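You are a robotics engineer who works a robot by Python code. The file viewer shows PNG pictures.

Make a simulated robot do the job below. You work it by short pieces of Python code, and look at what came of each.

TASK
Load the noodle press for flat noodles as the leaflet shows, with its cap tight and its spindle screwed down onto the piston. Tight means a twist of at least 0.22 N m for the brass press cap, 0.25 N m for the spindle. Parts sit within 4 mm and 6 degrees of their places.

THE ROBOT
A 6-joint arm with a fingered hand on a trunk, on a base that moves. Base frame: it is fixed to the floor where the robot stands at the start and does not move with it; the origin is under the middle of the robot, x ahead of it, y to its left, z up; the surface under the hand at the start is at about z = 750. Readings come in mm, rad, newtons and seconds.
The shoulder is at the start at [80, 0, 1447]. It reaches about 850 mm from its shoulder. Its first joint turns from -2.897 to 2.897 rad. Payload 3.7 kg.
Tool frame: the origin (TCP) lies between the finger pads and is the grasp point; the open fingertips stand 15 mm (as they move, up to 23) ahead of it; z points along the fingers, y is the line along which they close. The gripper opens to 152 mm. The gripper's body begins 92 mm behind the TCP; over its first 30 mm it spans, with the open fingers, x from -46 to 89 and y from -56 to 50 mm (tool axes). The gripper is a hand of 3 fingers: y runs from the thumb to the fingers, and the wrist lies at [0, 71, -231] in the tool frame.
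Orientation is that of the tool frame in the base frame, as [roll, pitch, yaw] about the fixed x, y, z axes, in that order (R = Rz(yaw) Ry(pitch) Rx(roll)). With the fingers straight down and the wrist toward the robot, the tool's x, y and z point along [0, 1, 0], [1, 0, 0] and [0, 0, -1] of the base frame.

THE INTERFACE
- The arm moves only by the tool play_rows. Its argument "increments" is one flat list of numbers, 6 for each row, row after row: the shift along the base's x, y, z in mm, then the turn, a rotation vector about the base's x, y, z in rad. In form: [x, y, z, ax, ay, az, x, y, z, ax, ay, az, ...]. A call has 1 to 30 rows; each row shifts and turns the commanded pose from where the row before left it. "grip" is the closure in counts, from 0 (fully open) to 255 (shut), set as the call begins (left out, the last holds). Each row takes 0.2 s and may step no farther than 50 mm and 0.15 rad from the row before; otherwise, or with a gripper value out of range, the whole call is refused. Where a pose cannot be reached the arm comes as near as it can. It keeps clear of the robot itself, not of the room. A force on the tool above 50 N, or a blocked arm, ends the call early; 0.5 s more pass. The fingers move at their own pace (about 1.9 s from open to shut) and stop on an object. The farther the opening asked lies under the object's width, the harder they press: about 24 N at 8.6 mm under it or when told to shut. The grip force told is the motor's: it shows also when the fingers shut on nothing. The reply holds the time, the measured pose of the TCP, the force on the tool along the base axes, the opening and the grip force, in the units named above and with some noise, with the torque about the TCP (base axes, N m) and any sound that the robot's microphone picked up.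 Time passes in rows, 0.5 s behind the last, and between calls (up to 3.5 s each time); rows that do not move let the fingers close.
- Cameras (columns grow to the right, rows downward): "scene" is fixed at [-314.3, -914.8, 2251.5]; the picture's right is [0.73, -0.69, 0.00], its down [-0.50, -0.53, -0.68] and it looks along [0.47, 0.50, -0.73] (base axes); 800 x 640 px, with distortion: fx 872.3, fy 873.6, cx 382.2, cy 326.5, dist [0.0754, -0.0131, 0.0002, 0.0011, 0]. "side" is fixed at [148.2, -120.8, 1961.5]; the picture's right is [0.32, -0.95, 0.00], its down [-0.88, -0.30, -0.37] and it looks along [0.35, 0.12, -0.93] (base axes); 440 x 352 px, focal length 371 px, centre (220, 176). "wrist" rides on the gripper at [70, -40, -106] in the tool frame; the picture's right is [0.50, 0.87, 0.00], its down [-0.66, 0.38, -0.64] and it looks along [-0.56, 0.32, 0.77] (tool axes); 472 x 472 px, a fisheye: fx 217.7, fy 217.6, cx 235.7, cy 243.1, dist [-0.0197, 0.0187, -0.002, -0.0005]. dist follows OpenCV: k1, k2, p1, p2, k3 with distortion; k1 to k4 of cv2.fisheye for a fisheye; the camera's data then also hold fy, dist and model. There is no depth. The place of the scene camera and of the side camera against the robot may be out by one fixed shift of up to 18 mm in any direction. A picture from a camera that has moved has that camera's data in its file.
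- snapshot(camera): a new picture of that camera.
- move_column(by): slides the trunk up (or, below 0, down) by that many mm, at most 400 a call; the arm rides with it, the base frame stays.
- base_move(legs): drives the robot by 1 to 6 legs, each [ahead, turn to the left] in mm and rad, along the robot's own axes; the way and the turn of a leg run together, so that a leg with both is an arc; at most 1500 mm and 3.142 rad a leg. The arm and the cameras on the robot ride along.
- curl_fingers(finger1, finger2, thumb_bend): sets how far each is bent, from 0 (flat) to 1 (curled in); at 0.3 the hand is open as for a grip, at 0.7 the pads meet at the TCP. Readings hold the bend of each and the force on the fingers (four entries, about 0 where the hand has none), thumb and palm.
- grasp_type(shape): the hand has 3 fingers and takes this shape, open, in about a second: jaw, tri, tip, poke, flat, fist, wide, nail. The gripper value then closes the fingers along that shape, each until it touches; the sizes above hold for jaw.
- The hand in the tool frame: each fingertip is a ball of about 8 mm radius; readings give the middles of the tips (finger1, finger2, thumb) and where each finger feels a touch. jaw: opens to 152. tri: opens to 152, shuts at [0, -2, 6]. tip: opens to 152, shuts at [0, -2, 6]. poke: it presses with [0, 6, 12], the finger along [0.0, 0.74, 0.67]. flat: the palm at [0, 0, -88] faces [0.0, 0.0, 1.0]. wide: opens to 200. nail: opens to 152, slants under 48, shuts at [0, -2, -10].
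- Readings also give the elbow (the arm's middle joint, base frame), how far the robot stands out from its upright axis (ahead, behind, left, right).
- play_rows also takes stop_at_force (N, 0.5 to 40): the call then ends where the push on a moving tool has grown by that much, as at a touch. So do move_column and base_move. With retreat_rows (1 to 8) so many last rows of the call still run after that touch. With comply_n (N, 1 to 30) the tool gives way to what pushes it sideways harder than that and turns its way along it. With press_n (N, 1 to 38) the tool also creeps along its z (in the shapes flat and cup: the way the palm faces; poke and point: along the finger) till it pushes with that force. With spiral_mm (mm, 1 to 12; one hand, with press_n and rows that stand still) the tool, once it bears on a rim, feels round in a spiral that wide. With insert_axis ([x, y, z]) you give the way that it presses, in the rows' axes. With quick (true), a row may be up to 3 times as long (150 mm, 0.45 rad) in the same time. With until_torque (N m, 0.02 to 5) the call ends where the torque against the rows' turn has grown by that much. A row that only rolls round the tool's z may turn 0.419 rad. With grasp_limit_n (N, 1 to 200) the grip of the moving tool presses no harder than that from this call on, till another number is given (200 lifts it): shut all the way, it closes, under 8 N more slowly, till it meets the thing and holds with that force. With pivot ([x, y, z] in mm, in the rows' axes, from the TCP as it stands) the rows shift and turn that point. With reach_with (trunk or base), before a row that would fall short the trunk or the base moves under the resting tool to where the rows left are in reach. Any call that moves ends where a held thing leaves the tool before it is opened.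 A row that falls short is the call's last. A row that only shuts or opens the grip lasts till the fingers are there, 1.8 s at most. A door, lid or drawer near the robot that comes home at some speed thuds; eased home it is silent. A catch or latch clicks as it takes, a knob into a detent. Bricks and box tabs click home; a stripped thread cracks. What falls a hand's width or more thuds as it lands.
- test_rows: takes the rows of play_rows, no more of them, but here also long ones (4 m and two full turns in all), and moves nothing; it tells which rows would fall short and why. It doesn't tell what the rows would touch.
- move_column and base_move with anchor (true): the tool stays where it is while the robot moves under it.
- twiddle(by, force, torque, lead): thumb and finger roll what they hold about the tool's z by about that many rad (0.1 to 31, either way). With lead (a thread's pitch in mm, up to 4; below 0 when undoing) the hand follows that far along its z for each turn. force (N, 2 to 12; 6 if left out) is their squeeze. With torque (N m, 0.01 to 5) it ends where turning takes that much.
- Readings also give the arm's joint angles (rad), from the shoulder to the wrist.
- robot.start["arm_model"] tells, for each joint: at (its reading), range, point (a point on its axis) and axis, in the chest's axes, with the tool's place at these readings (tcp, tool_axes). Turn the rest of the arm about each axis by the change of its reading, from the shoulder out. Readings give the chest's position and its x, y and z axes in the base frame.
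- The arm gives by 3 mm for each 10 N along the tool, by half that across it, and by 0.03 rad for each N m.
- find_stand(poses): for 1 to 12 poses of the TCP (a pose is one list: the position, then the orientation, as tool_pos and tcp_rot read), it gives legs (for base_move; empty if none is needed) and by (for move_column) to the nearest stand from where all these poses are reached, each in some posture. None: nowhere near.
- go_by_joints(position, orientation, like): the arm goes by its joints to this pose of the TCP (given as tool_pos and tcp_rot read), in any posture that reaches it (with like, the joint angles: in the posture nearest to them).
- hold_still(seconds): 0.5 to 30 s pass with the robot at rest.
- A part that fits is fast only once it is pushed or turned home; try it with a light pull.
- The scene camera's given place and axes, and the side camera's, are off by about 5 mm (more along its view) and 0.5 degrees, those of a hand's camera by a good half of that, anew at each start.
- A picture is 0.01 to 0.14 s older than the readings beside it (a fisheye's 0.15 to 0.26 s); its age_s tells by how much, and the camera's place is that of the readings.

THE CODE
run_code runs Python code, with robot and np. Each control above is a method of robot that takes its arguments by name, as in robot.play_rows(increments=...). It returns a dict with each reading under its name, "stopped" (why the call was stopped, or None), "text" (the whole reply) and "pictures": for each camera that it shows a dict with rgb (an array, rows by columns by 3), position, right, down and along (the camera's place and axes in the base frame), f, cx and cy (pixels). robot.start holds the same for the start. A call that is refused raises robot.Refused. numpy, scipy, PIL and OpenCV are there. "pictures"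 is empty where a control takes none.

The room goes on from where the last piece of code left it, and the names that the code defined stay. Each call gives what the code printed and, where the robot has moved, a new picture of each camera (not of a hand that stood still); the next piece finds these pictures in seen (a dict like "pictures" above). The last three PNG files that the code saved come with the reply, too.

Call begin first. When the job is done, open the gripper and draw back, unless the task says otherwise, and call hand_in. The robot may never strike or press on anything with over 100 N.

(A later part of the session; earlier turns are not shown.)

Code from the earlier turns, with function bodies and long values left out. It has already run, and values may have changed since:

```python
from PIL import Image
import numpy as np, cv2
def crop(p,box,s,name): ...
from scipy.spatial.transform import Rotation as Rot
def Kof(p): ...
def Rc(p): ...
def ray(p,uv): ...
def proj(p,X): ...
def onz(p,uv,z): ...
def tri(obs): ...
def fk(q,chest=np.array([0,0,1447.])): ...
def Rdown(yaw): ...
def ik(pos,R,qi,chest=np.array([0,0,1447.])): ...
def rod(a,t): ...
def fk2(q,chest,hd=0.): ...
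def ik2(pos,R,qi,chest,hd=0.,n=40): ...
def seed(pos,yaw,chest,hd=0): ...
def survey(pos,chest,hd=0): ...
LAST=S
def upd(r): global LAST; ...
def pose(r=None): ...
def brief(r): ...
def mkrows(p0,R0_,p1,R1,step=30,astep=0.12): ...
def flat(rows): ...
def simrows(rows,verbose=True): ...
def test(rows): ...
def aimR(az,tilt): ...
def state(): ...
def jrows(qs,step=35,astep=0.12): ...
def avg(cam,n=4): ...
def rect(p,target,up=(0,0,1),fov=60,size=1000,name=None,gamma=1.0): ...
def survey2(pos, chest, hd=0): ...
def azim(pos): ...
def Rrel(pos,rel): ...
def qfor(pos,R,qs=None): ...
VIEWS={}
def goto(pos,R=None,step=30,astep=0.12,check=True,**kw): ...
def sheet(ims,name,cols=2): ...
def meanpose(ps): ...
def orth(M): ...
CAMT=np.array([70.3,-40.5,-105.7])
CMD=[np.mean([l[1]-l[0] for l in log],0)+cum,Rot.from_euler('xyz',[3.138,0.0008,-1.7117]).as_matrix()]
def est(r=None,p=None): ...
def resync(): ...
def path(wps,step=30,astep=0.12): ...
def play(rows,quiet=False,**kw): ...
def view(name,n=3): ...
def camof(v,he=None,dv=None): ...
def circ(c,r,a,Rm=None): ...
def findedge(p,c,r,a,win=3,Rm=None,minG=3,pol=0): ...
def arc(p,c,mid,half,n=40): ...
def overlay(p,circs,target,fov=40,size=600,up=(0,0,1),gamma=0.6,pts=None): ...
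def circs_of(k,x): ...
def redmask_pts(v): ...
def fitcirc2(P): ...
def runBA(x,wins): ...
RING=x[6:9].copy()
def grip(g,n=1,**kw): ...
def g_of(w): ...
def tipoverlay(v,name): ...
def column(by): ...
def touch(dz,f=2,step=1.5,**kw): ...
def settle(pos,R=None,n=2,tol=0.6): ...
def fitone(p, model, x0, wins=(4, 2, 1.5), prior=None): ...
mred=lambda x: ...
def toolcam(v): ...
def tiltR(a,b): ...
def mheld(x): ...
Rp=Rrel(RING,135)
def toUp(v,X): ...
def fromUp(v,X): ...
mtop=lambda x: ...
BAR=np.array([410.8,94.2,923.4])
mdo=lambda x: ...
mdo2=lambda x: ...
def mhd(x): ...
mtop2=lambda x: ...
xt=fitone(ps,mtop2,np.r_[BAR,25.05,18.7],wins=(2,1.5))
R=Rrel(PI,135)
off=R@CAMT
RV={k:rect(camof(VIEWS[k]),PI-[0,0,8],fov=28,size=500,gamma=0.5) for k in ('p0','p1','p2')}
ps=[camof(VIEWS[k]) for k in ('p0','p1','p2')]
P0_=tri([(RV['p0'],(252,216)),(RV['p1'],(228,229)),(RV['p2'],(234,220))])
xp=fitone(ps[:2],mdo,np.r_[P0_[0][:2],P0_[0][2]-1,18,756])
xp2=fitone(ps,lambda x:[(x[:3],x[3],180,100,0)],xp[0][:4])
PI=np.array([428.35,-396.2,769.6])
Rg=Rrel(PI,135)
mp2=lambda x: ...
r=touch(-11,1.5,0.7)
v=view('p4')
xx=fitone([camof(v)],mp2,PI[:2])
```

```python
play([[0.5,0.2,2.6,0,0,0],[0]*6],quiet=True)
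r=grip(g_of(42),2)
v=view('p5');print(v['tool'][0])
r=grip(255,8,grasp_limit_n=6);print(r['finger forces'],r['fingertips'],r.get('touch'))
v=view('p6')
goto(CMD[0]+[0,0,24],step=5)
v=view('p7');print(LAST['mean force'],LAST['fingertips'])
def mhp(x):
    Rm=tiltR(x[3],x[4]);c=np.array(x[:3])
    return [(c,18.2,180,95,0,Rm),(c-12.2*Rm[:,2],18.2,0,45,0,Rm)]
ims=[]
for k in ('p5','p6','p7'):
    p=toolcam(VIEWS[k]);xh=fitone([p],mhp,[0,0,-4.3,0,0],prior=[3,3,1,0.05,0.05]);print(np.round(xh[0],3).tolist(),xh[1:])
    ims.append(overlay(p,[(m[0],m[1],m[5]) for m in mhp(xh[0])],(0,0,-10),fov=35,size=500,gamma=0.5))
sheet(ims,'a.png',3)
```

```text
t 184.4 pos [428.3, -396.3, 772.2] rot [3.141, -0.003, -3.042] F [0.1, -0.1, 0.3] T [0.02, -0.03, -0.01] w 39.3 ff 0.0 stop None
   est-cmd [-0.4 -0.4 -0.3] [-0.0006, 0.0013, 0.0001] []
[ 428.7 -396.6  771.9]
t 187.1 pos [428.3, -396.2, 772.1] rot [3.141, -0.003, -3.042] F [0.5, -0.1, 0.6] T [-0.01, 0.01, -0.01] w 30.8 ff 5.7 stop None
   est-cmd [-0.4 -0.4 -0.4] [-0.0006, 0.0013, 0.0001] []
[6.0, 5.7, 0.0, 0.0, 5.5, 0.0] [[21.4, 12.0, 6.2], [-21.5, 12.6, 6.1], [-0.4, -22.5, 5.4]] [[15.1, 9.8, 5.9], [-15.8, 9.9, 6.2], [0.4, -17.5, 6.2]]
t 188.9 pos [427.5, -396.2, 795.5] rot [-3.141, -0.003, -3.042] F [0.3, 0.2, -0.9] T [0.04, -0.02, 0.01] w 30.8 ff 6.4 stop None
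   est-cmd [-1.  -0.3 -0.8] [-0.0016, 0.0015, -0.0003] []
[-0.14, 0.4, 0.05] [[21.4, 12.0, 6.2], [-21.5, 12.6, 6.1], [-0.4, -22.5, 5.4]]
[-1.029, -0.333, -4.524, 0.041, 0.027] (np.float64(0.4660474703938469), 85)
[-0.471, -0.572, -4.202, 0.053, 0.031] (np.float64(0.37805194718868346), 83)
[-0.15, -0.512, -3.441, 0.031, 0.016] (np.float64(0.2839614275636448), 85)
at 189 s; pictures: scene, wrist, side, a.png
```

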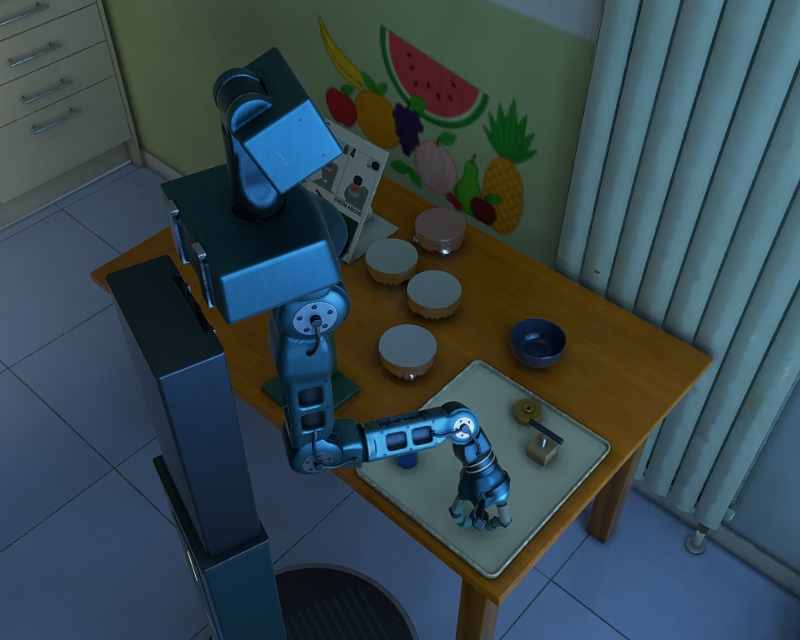

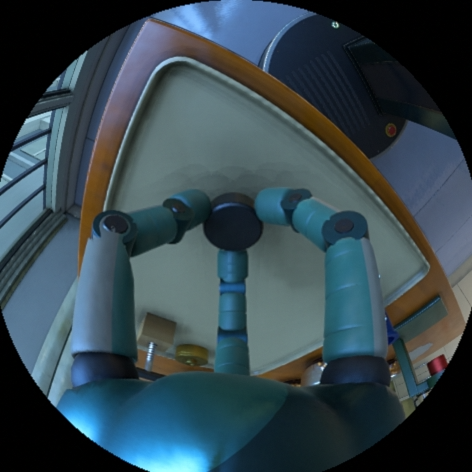

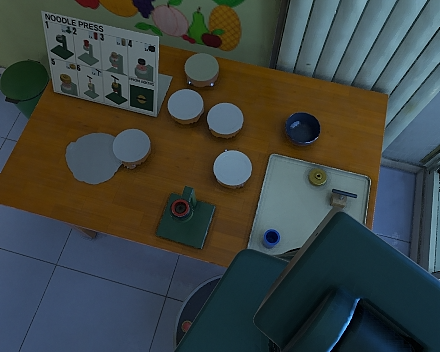

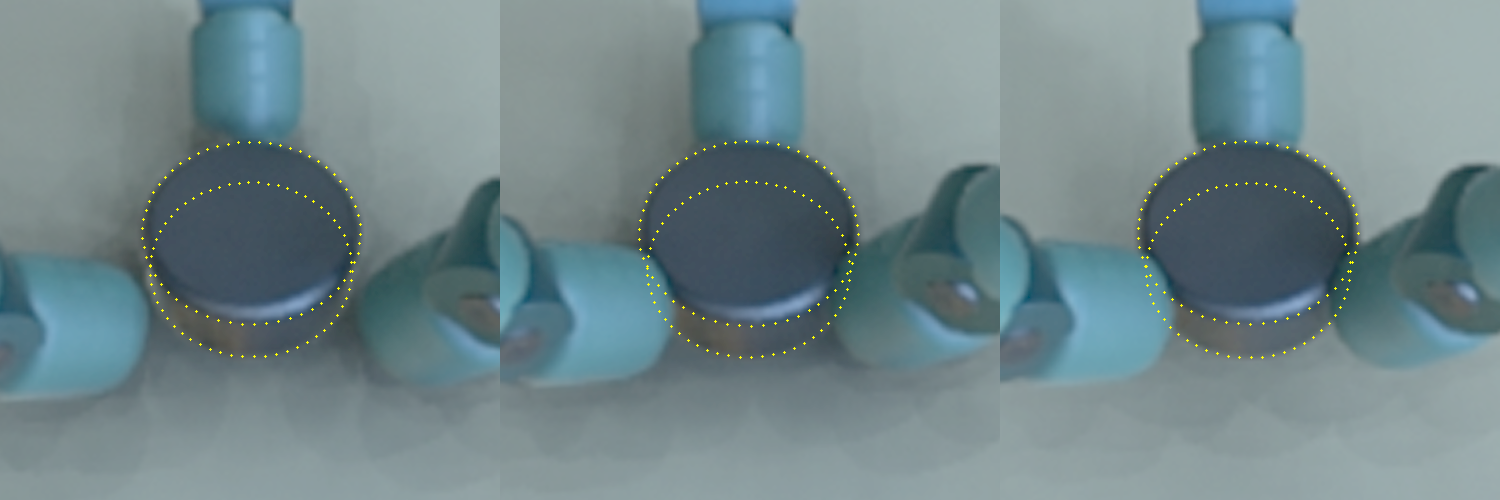

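```python
BAR=np.array([411.0,94.2,923.6])
goto(np.r_[CMD[0][:2],920],step=20,quiet=True)
column(40);resync()
goto((560,-150,990),Rrel((560,-150,0),135),step=25,quiet=True)
goto(np.r_[BAR[:2],990],Rp,step=25,quiet=True)
goto(np.r_[BAR[:2],962],Rp,step=10)
mhp0=lambda x:mhp(np.r_[x[:2],-3.9,0,0])
def relcheck(name,mh,x0):
    v=view(name);p=toolcam(v)
    xh=fitone([p],mh,x0,wins=(2,1.5));rr=toUp(v,BAR)
    mb=lambda x:[(np.r_[x,rr[2]],25.1,0,75,0),(np.r_[x,rr[2]],18.8,0,55,0)]
    xb_=fitone([p],mb,rr[:2],wins=(2,1.5))
    print('held',np.round(xh[0],2).tolist(),xh[1],'barrel seen',np.round(xb_[0],2).tolist(),xb_[1],'barrel by pose',np.round(rr,2).tolist())
    Image.fromarray(overlay(p,[m[:2] for m in mh(xh[0])+mb(xb_[0])],(0,0,-20),fov=40,size=800,gamma=0.5)).save('a.png')
    return v,xh[0],xb_[0],rr
v,h,b,rr=relcheck('p8',mhp0,[-0.3,-0.5])
```

```text
t 192.1 pos [426.8, -395.6, 960.9] rot [-3.141, -0.001, -3.042] F [0.3, 0.5, -0.5] T [0.03, 0.02, 0.03] w 30.8 ff 6.0 stop None
   chest [124.2, -193.6, 1459.4] est-cmd [-1.6  0.1  0.8]
t 199.1 pos [411.7, 93.7, 959.9] rot [3.14, 0.003, -1.379] F [0.6, 0.3, -0.5] T [0.02, 0.01, -0.02] w 31.0 ff 6.3 stop None
   est-cmd [ 0.7 -0.3 -1.6] [0.0033, 0.0024, 0.0002] []
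held [-0.31, -0.55] 0.7147219239135939 barrel seen [-0.86, -0.34] 0.5385345831377021 barrel by pose [0.01, -0.42, -37.09]
at 200 s; pictures: scene, wrist, side, a.png
```

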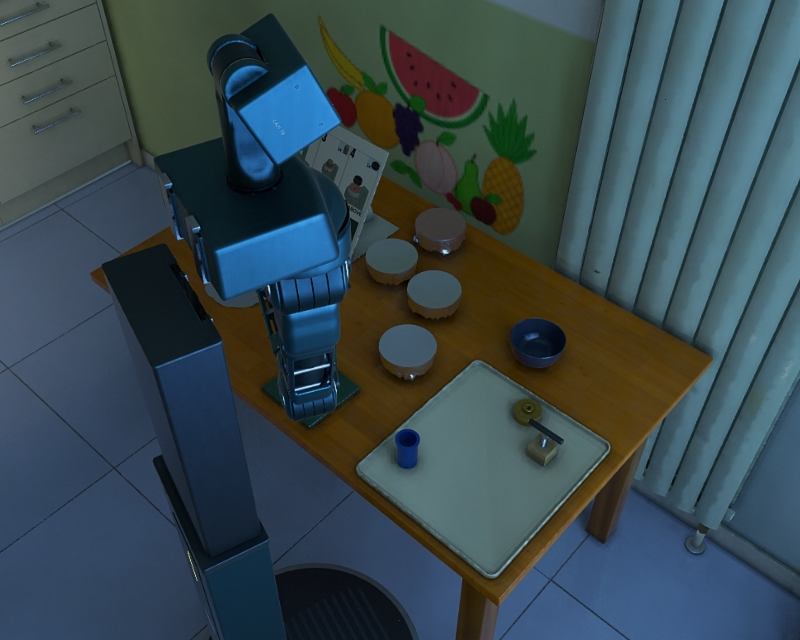

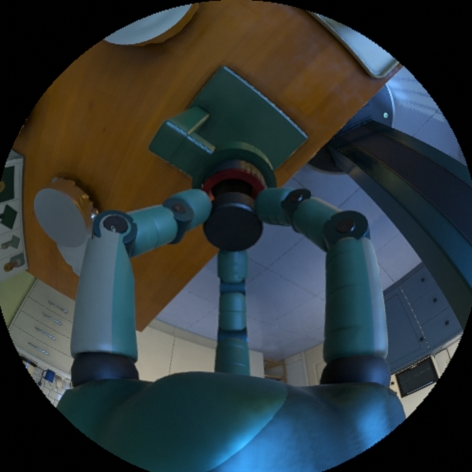

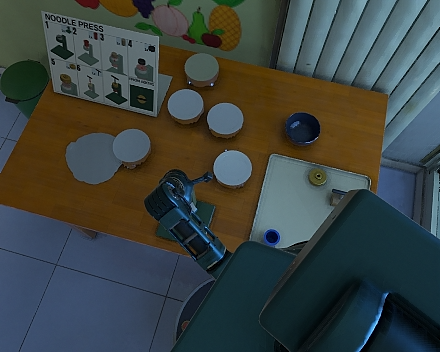

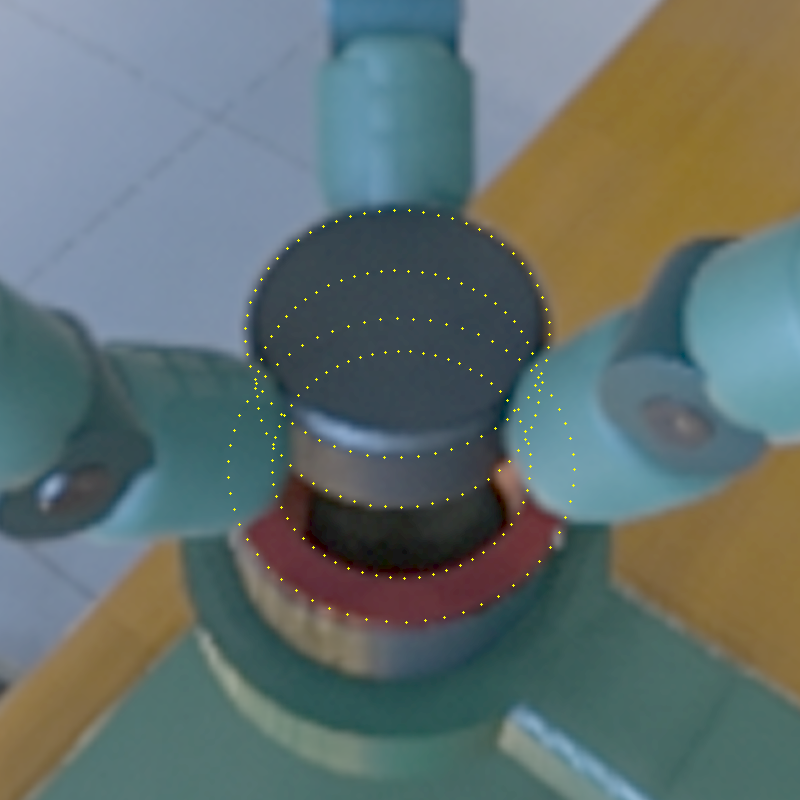

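```python
play([[0,0.3,-7,0,0,0]]*2,quiet=True)
v=view('p9');print(fromUp(v,[-0.3,-0.5,-17.5])-BAR)
r=touch(-12,2,0.6);print(r['finger forces'],r.get('touch'),r['fingertips'])
v=view('p10');print(fromUp(v,[-0.3,-0.5,-17.5])-BAR,LAST['mean force'],LAST['ft_torque'])
p=toolcam(v);rr=toUp(v,BAR)
Image.fromarray(overlay(p,[m[:2] for m in mhp0(h)[:1]],(0,0,-15),fov=35,size=800,gamma=0.5)).save('a.png')
```

```text
[0.7 1.4 6. ]
t 204.8 pos [411.7, 92.7, 938.5] rot [3.14, 0.003, -1.379] F [-0.5, 0.0, 0.8] T [-0.01, 0.0, 0.0] w 31.2 ff 6.1 stop stopped in row 17: the force on the tool changed by as much as was asked; the commanded pose now lies on the row's line, as far along as the tool got
   est-cmd [0. 0. 0.] [0.0, 0.0, 0.0] []
[6.1, 5.8, 0.0, 0.0, 5.4, 0.0] [[16.1, 11.0, 7.0], [-16.7, 9.5, 6.4], [-0.1, -17.1, 5.4]] [[21.4, 12.0, 6.2], [-22.1, 11.6, 6.3], [-0.4, -22.5, 5.4]]
[-0.1  0.1 -2.2] [-0.38, 0.17, 0.63] [-0.05, 0.01, -0.02]
at 205 s; pictures: scene, wrist, side, a.png
```

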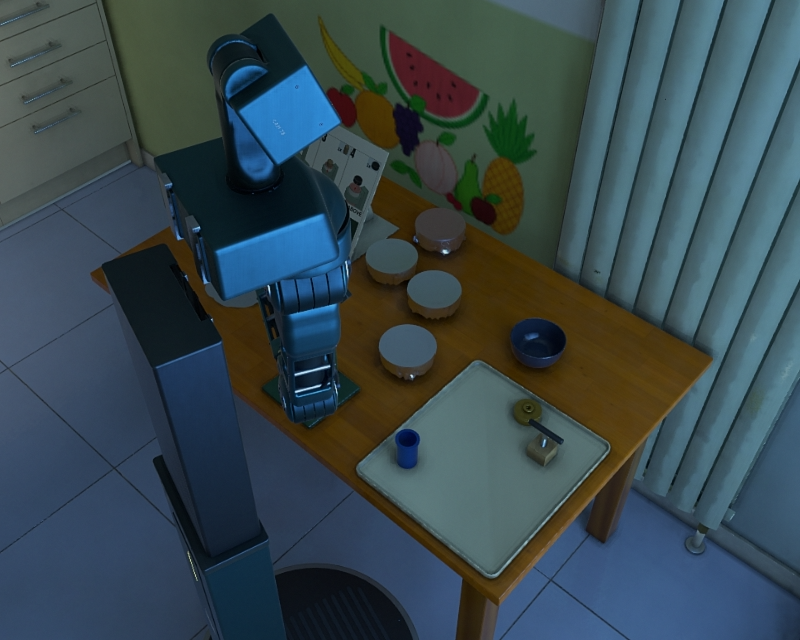

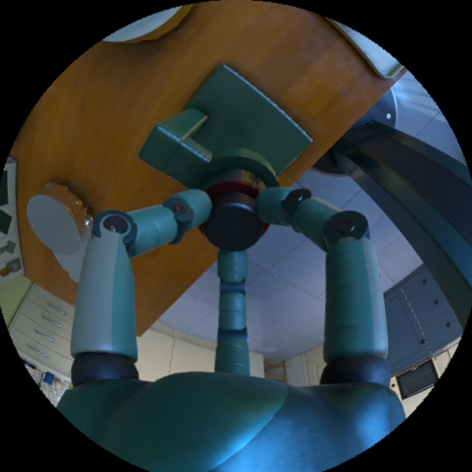

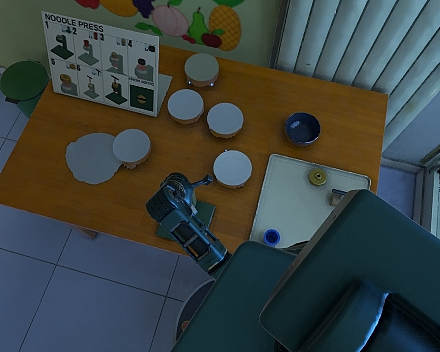

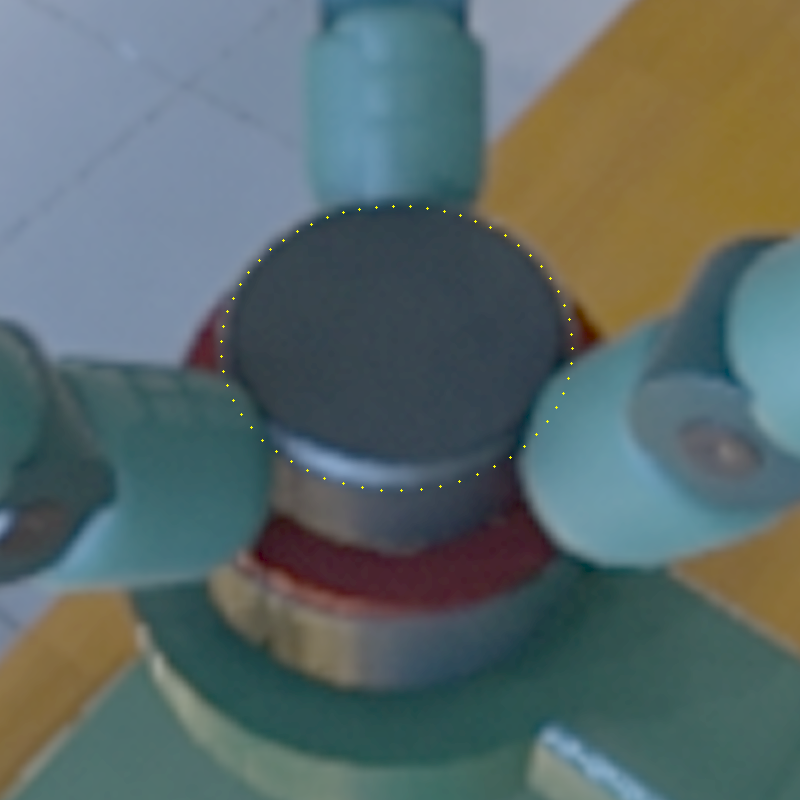

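```python
r=grip(g_of(52),3)
goto(np.r_[CMD[0][:2],962],step=8)
view('p11')
off=Rp@CAMT
goto(BAR+[-off[0]*.85,-off[1]*.85,40],Rp);view('p12')
RV={k:rect(camof(VIEWS[k]),BAR-[0,0,5],fov=32,size=700,gamma=0.5) for k in ('p11','p12')}
sheet([RV[k]['rgb'] for k in RV],'a.png')
```

```text
t 207.1 pos [411.9, 92.8, 938.3] rot [3.142, 0.003, -1.379] F [-0.6, -0.5, 0.2] T [-0.02, -0.01, 0.0] w 50.0 ff 0.2 stop None
   est-cmd [-0.1 -0.2 -0.4] [0.0003, -0.0007, -0.0005] []
t 207.9 pos [411.4, 91.5, 962.0] rot [3.142, 0.005, -1.379] F [0.5, 1.6, 1.6] T [-0.01, 0.0, 0.01] w 50.0 ff 0.0 stop None
   est-cmd [-0.4 -1.7 -0. ] [0.0013, -0.0004, 0.0004] []
t 209.4 pos [365.4, 144.8, 961.0] rot [-3.135, -0.005, -1.379] F [-0.6, 0.7, 0.8] T [-0.01, -0.02, 0.03] w 50.0 ff 0.0 stop None
   est-cmd [-0.4 -0.8 -1.8] [-0.0031, -0.0072, 0.0003] []
at 210 s; pictures: scene, wrist, side, a.png
```

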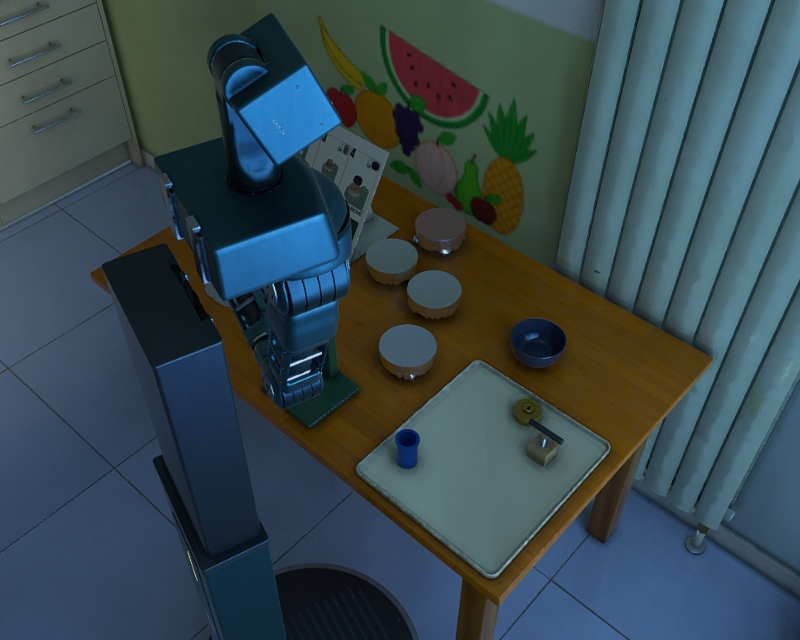

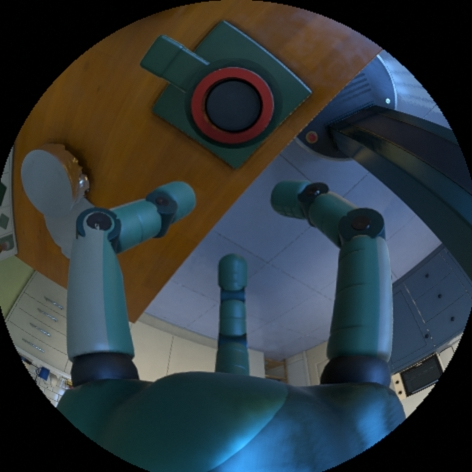

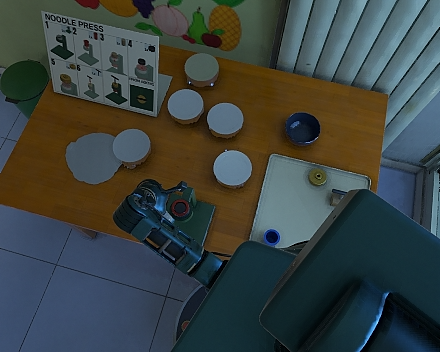

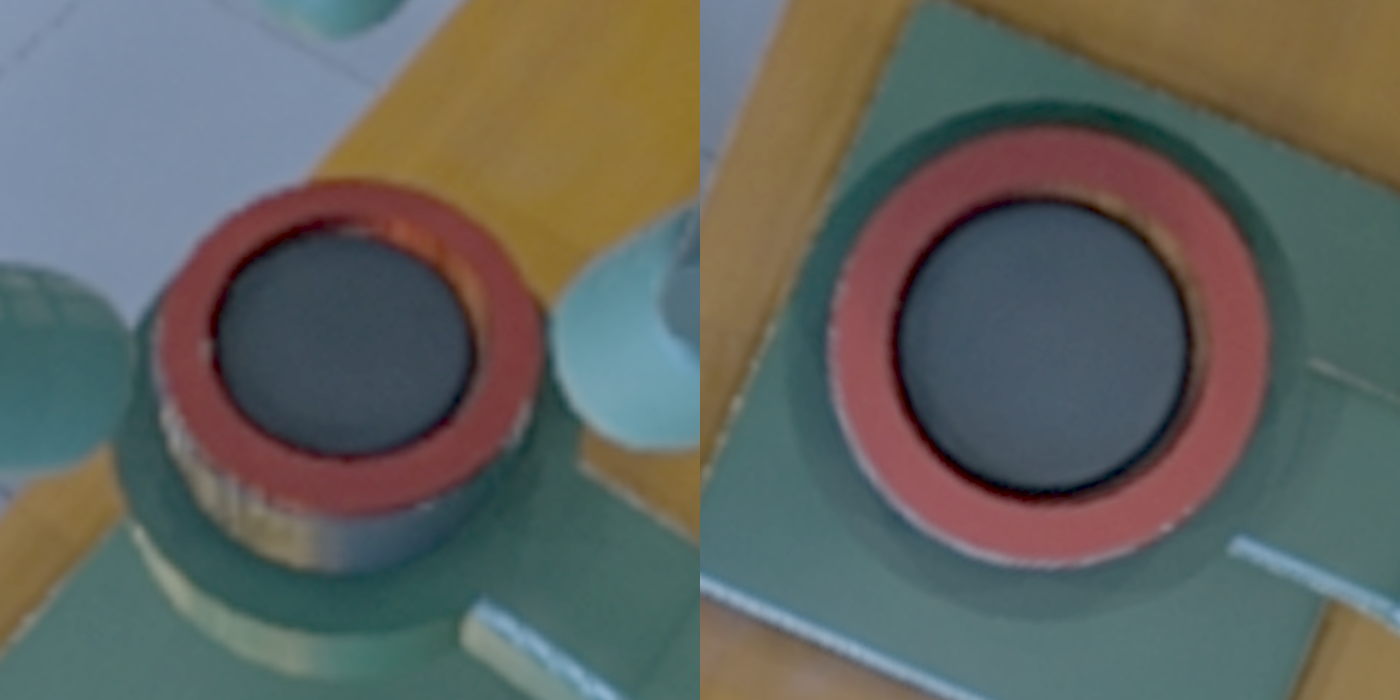

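```python
goto(BAR+[0,0,30],Rrel(BAR,168),grip=g_of(90),quiet=True);view('p13')
goto(BAR+[0,0,30],Rrel(BAR,100),quiet=True);view('p14')
ks=('p11','p12','p13','p14');ps=[camof(VIEWS[k]) for k in ks]
xt=fitone(ps,lambda x:[(x[:3],x[3],180,100,0)],np.r_[BAR,25.05],wins=(2,1.5));print(np.round(xt[0],2).tolist(),xt[1:])
mpis=lambda x:[(x[:3],x[3],180,110,-1,tiltR(x[4],x[5]))]
xq=fitone(ps,mpis,np.r_[BAR[:2]+[-0.5,0],919.5,17,0,0],wins=(2,1.5,1.5));print(np.round(xq[0],3).tolist(),xq[1:])
sheet([overlay(p,[(m[0],m[1],m[5]) for m in mpis(xq[0])],BAR,fov=30,size=600,gamma=0.5) for p in ps],'a.png')
```

```text
[410.94, 94.22, 922.46, 25.76] (np.float64(0.6096920830915967), 156)
[410.023, 94.177, 920.207, 16.621, -0.021, 0.011] (np.float64(0.5265155923477381), 160)
at 215 s; pictures: scene, wrist, side, a.png
```

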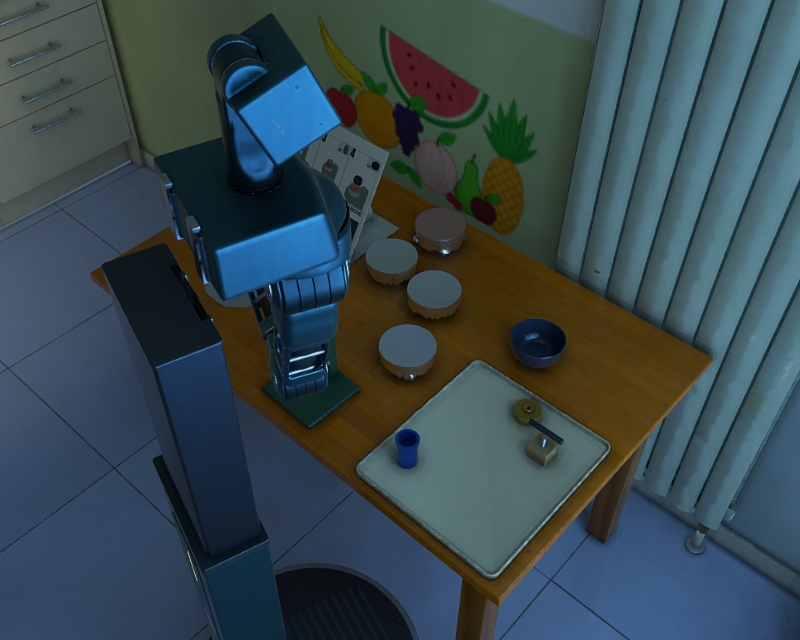

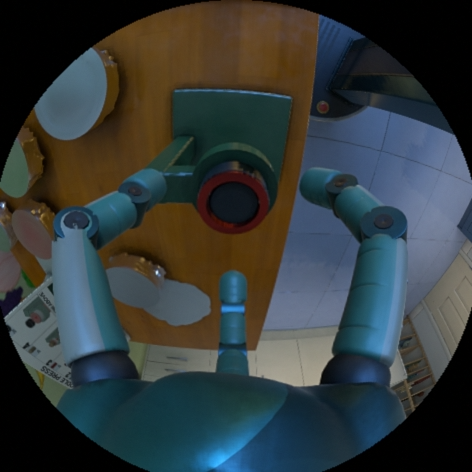

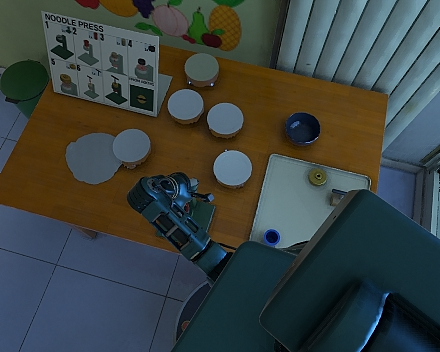

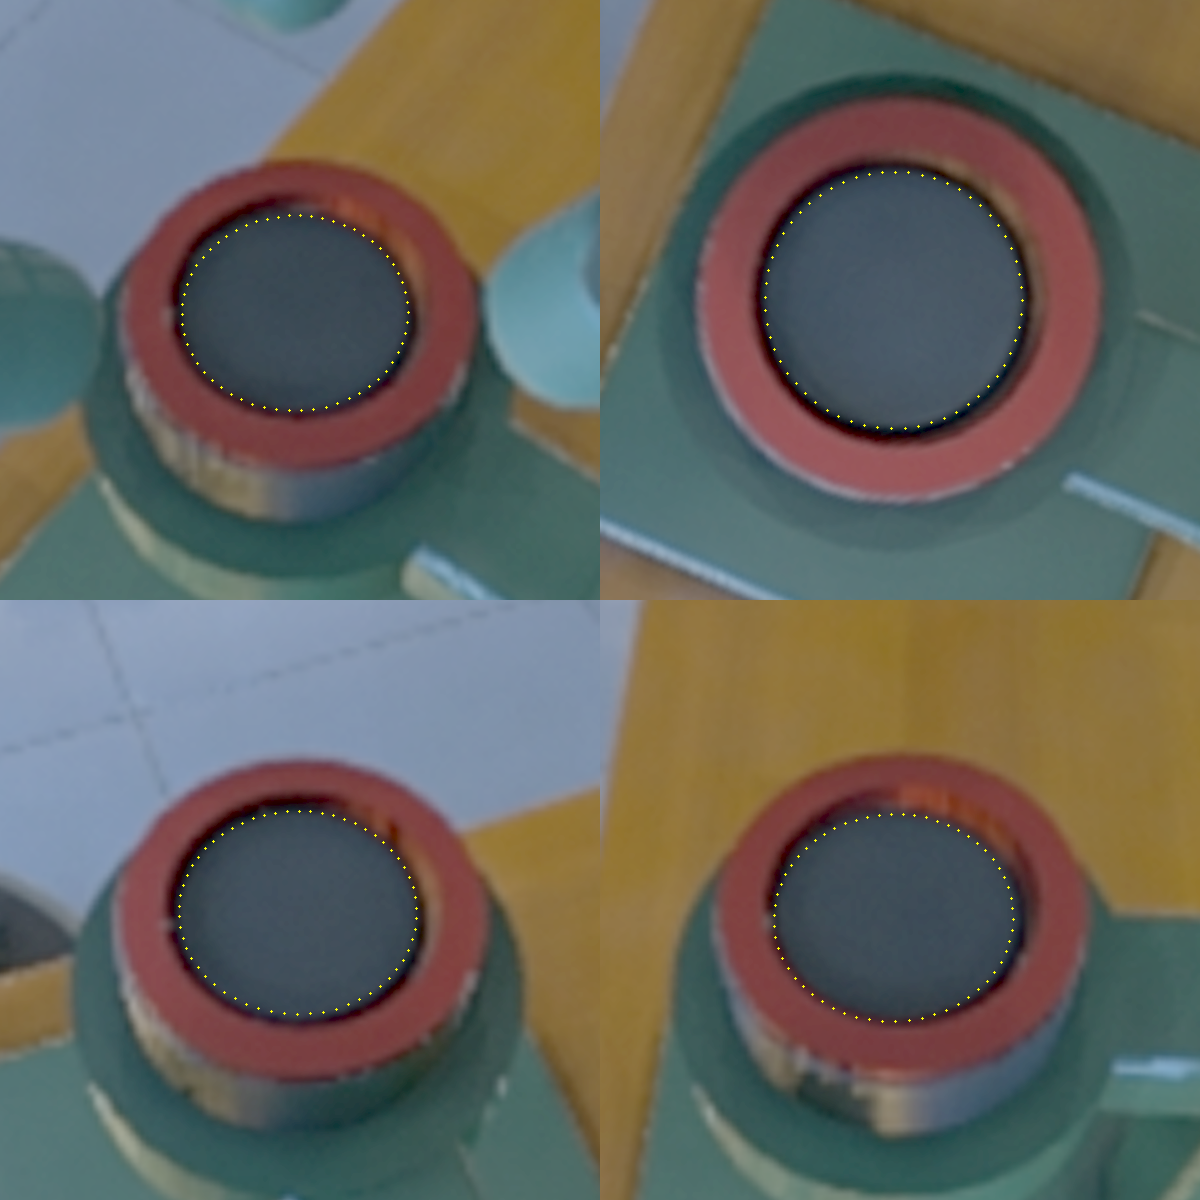

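```python
BAR=np.array([410.9,94.2,923.3])
goto(CMD[0]+[0,0,12],Rp,quiet=True)
goto(np.r_[CMD[0][:2],1000],quiet=True)
goto((600,-130,1000),Rrel((600,-130,0),135),quiet=True)
column(-100);resync()
goto((690,-250,915),Rrel((690,-250,0),135),quiet=True)
column(-50);resync()
CA=np.array([712,-287,778.])
goto(np.r_[CA[:2],865],Rrel(CA,165));view('c0')
goto(np.r_[CA[:2],865],Rrel(CA,105));view('c1')
RV={k:rect(camof(VIEWS[k]),CA-[0,0,8],fov=30,size=700,gamma=0.7) for k in ('c0','c1')}
sheet([RV[k]['rgb'] for k in RV],'a.png');print(LAST['joint angles'],LAST['elbow'])
```

```text
t 221.5 pos [599.9, -129.3, 897.7] rot [-3.138, 0.001, -2.151] F [0.0, 0.4, -0.3] T [0.01, 0.03, 0.0] w 89.8 ff 0.1 stop None
   chest [124.3, -194.6, 1357.0] est-cmd [-0.8  1.4 -2.8]
t 224.4 pos [688.8, -249.1, 865.4] rot [-3.139, -0.006, -2.426] F [0.0, 0.3, -0.2] T [0.03, 0.0, 0.0] w 89.8 ff 0.1 stop None
   chest [124.9, -194.6, 1310.7] est-cmd [-1.9  0.8  1. ]
t 225.6 pos [713.3, -288.6, 864.5] rot [3.137, 0.002, -1.976] F [-0.1, 0.7, 0.2] T [0.0, 0.01, 0.02] w 89.8 ff 0.0 stop None
   est-cmd [ 0.8 -1.1 -0.3] [0.0031, 0.0037, -0.002] []
t 228.2 pos [712.4, -288.6, 865.1] rot [3.141, 0.006, -3.018] F [-1.8, -0.4, 0.0] T [-0.02, 0.02, -0.01] w 89.8 ff 0.0 stop None
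   est-cmd [-0.  -1.3  0.2] [0.0029, -0.0063, 0.0031] []
[-0.244, 0.661, 0.0, 1.169, -0.691, -1.681, -1.838] [437.2, -218.2, 1059.8]
at 229 s; pictures: scene, wrist, side, a.png
```

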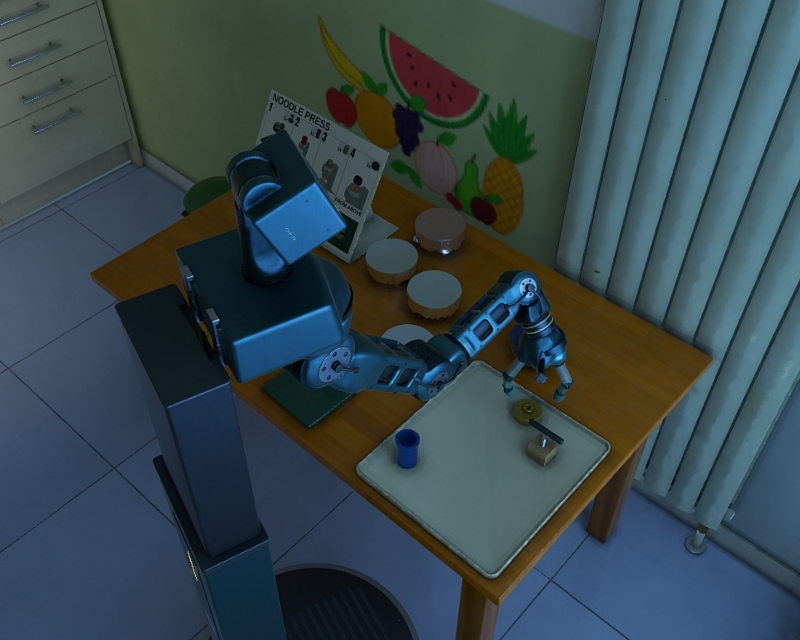

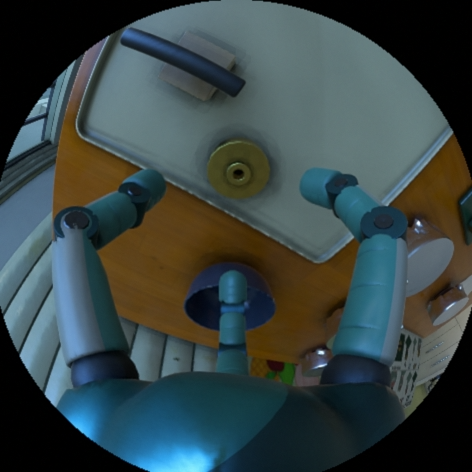

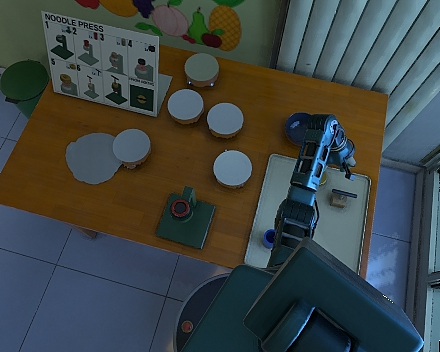

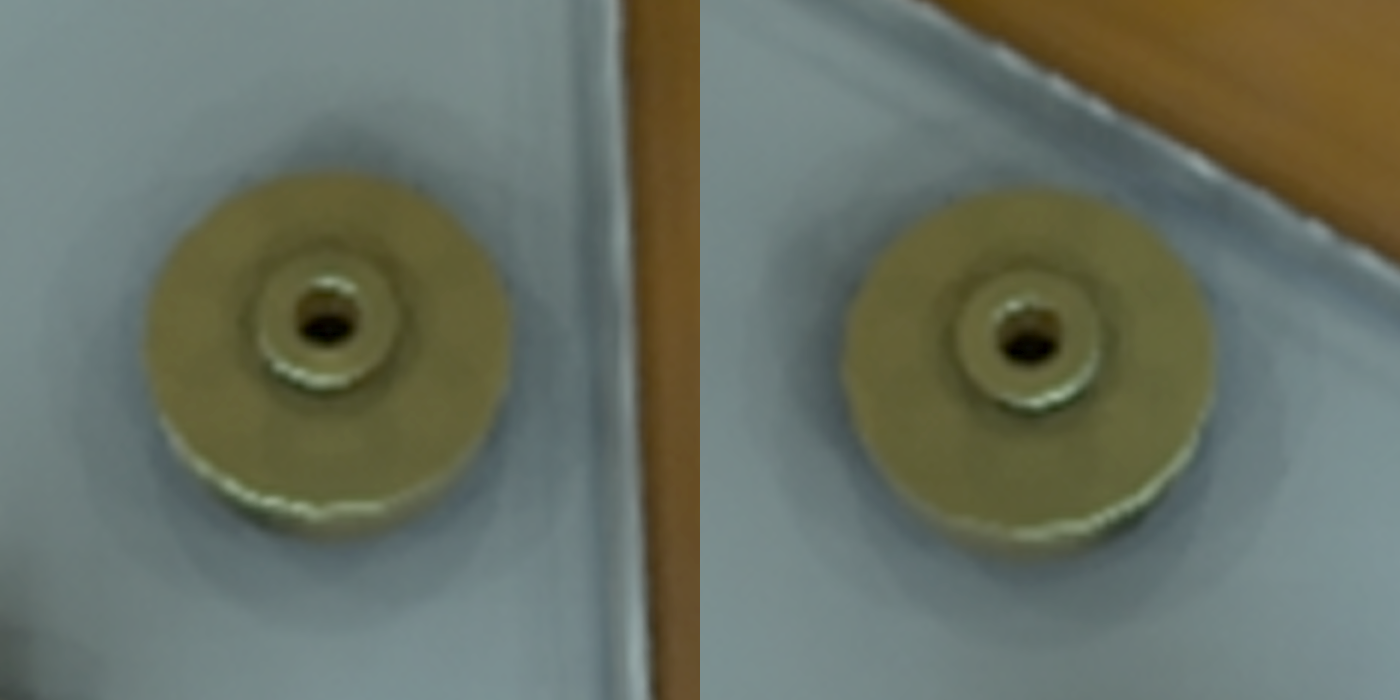

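```python
ps=[camof(VIEWS[k]) for k in ('c0','c1','r0','r1','r3','r9')]
H=tri([(RV['c0'],(327,313)),(RV['c1'],(329,333))]);print('boss top',H)
xc=fitone(ps[:2],mdo,np.r_[H[0][:2],775,29.5,756]);print(np.round(xc[0],2).tolist(),xc[1:])
xc=fitone(ps,lambda x:[(x[:3],x[3],180,80,0),(np.r_[x[:2],x[4]],x[3],0,60,0)],xc[0],wins=(2,1.5));print(np.round(xc[0],2).tolist(),xc[1:])
sheet([overlay(p,[m[:2] for m in mdo(xc[0])]+[(H[0],5),(H[0],11)],np.r_[H[0][:2],770],fov=26,size=500,gamma=0.6) for p in ps],'a.png',3)
pg=[camof(VIEWS[k]) for k in ('g2','g3','g4','p13','p14')]
xg=fitone(pg,lambda x:[(np.r_[BAR[:2],x[0]],25.8,0,50,0),(np.r_[BAR[:2],x[0]],x[1],90,25,0),(np.r_[BAR[:2],x[0]],x[1],-90,25,0)],[902,35]);print(xg)
sheet([overlay(p,[(np.r_[BAR[:2],xg[0][0]],25.8),(np.r_[BAR[:2],xg[0][0]],xg[0][1])],RING-[0,0,15],fov=35,size=500) for p in pg[2:]],'b.png',3)
```

```text
boss top (array([ 708.4, -285.8,  781.9]), [array([ 0.7, -1.3]), array([0.7, 1.3])])
[708.58, -285.46, 773.56, 29.74, 770.4] (np.float64(0.5508741793924379), 160)
[708.66, -285.81, 773.32, 29.93, 773.62] (np.float64(0.5869984680228244), 455)
(array([902.3,  34.9]), np.float64(0.583434264431325), 537)
at 229 s; pictures: a.png, b.png
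```

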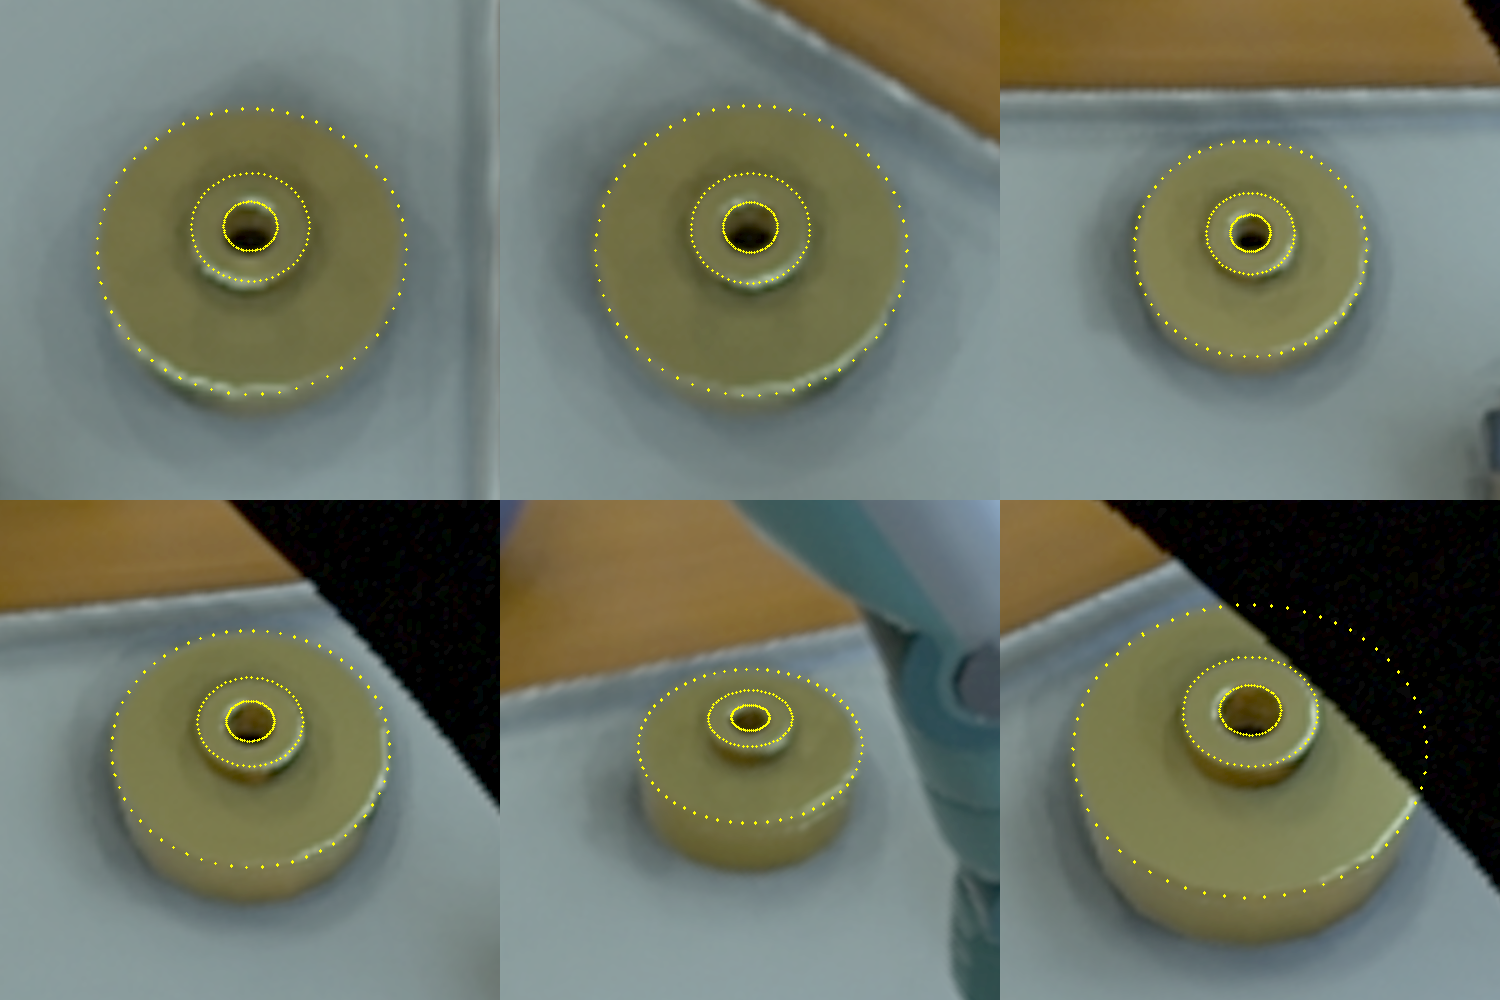

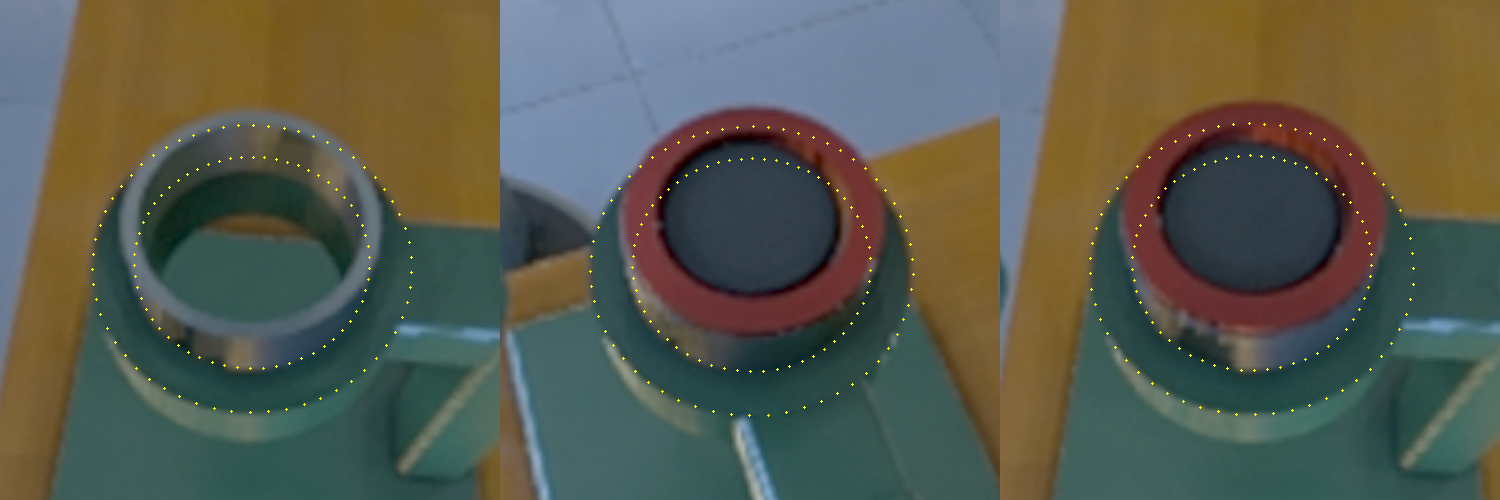

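```python
for k,uvs in (('c0',[(578,100),(585,350),(594,600),(612,100),(620,350),(632,600)]),('c1',[(130,20),(400,175),(650,325),(230,15),(450,140),(680,262)])):
    print(k,[onz(RV[k],u,755 if i<3 else 765) for i,u in enumerate(uvs)])
CA=np.array([708.6,-285.7,774.]);Rg=Rdown(np.radians(213))
goto(np.r_[CA[:2],865],Rg,grip=g_of(74))
goto(np.r_[CA[:2],810],Rg,step=8,stop_at_force=3)
mc2=lambda x:[(np.r_[x,773.4],29.9,180,95,0),(np.r_[x,755.3],29.9,0,50,0)]
v=view('c2');xx=fitone([camof(v)],mc2,CA[:2],wins=(2,1.5));print(xx,v['tool'][0])
Image.fromarray(overlay(camof(v),[m[:2] for m in mc2(xx[0])],CA,fov=60,size=800)).save('a.png')
```

```text
c0 [array([ 749.2, -225.7,  755. ]), array([ 752.3, -276.8,  755. ]), array([ 755.3, -320.5,  755. ]), array([ 754. , -231.7,  765. ]), array([ 756.6, -280.4,  765. ]), array([ 759.5, -322.1,  765. ])]
c1 [array([ 746.5, -207.7,  755. ]), array([ 750.2, -270. ,  755. ]), array([ 752.3, -323. ,  755. ]), array([ 753.9, -227.8,  765. ]), array([ 756.5, -276. ,  765. ]), array([ 760.5, -321.4,  765. ])]
t 230.0 pos [710.2, -285.9, 865.2] rot [3.137, 0.001, -2.565] F [0.2, -0.1, 0.1] T [0.01, 0.0, -0.05] w 74.8 ff 0.0 stop None
   est-cmd [ 1.  -0.7  0.5] [0.0041, 0.0007, 0.0002] []
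t 232.6 pos [709.7, -287.2, 808.5] rot [3.139, 0.0, -2.57] F [-0.9, -0.6, -0.5] T [-0.02, 0.0, -0.01] w 74.8 ff 0.1 stop None
   est-cmd [ 0.7 -1.4 -1.3] [0.0029, 0.002, -0.0039] []
(array([ 708.6, -285.7]), np.float64(0.4474979275113085), 80) [ 709.5 -287.2  808.8]
at 233 s; pictures: scene, wrist, side, a.png
```

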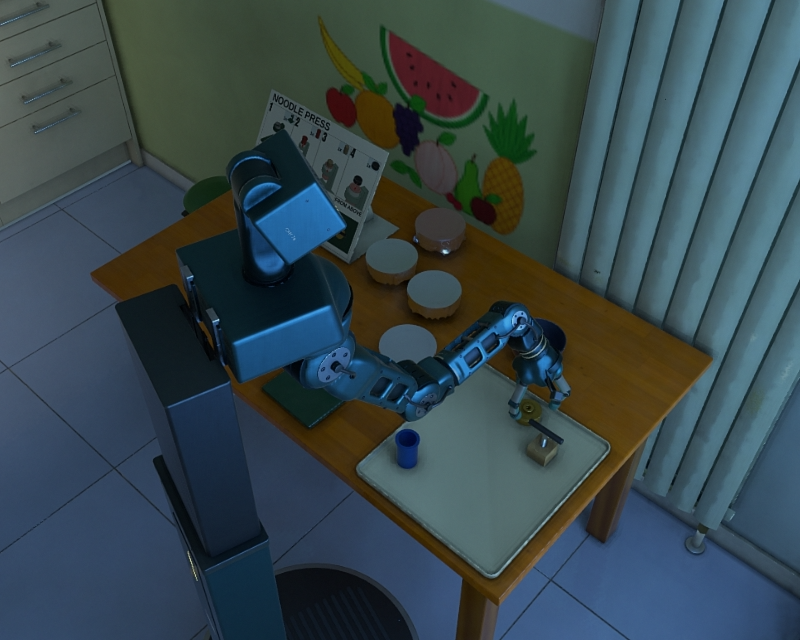

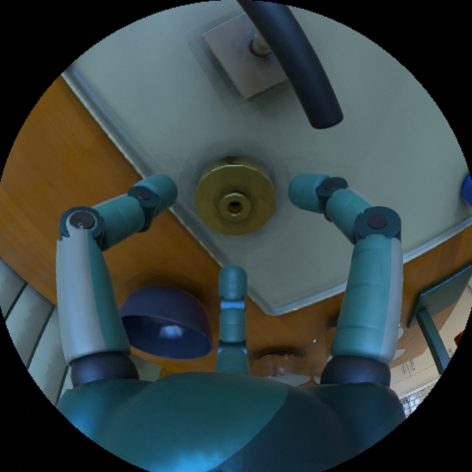

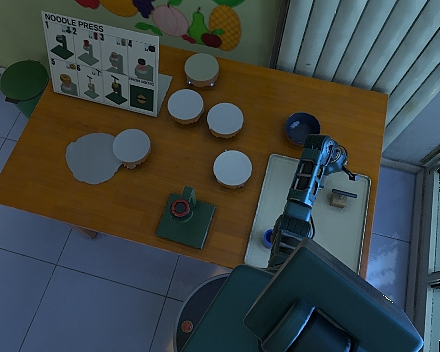

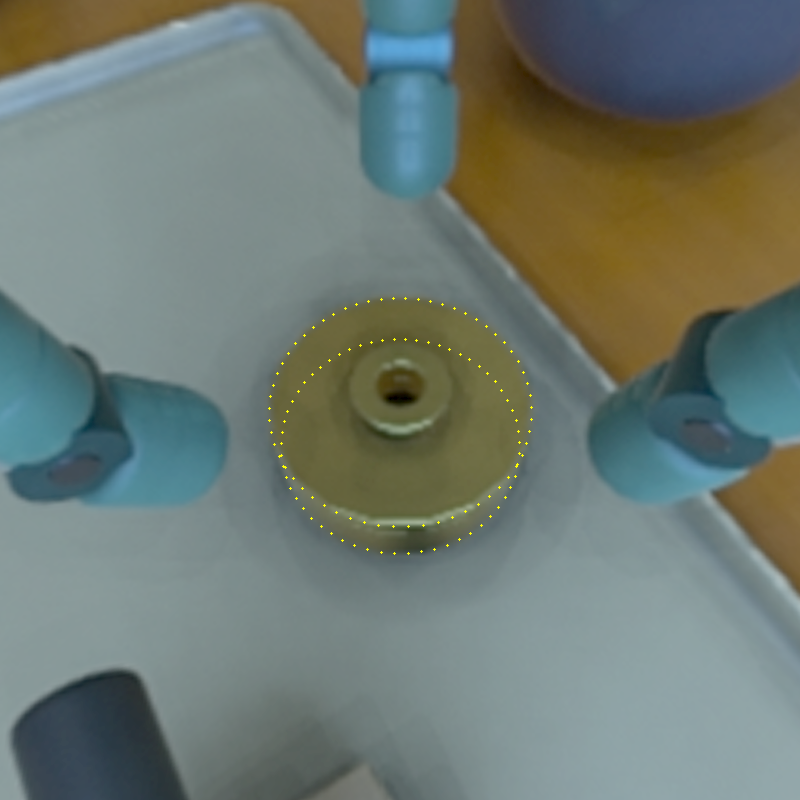

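```python
play([[-0.9,1.4,0,0,0,0]],quiet=True)
r=upd(robot.move_column(by=-18,stop_at_force=3));brief(r);resync()
v=view('c3');print(v['tool'][0],fitone([camof(v)],mc2,CA[:2],wins=(2,1.5)))
goto(CMD[0]+(np.r_[CA[:2],772.3]-v['tool'][0]),Rg,step=3,stop_at_force=3)
v=view('c4');print(v['tool'][0],Rot.from_matrix(v['tool'][1]@Rg.T).as_rotvec()*1000,fitone([camof(v)],mc2,CA[:2],wins=(2,1.5)),LAST['joint angles'],LAST.get('touch'))
```

```text
t 235.3 pos [708.5, -287.5, 791.9] rot [3.139, 0.001, -2.57] F [-0.1, 0.3, -0.2] T [-0.02, 0.05, 0.0] w 74.8 ff 0.0 stop None
[ 708.1 -286.5  791.2] (array([ 708.5, -285.9]), np.float64(0.32810315378078225), 80)
t 237.6 pos [709.1, -285.9, 771.1] rot [3.137, 0.0, -2.561] F [0.0, -0.3, 0.0] T [0.06, -0.03, 0.02] w 74.8 ff 0.1 stop None
   est-cmd [ 0.1  0.1 -1.3] [0.0039, 0.0017, 0.0048] []
[ 709.7 -285.7  771.7] [3.8 0.1 5.2] (array([ 709.3, -285.5]), np.float64(0.6543805479187892), 80) [-0.225, 0.536, 0.0, 1.126, -0.581, -1.269, -2.115] None
at 238 s; pictures: scene, wrist, side
```

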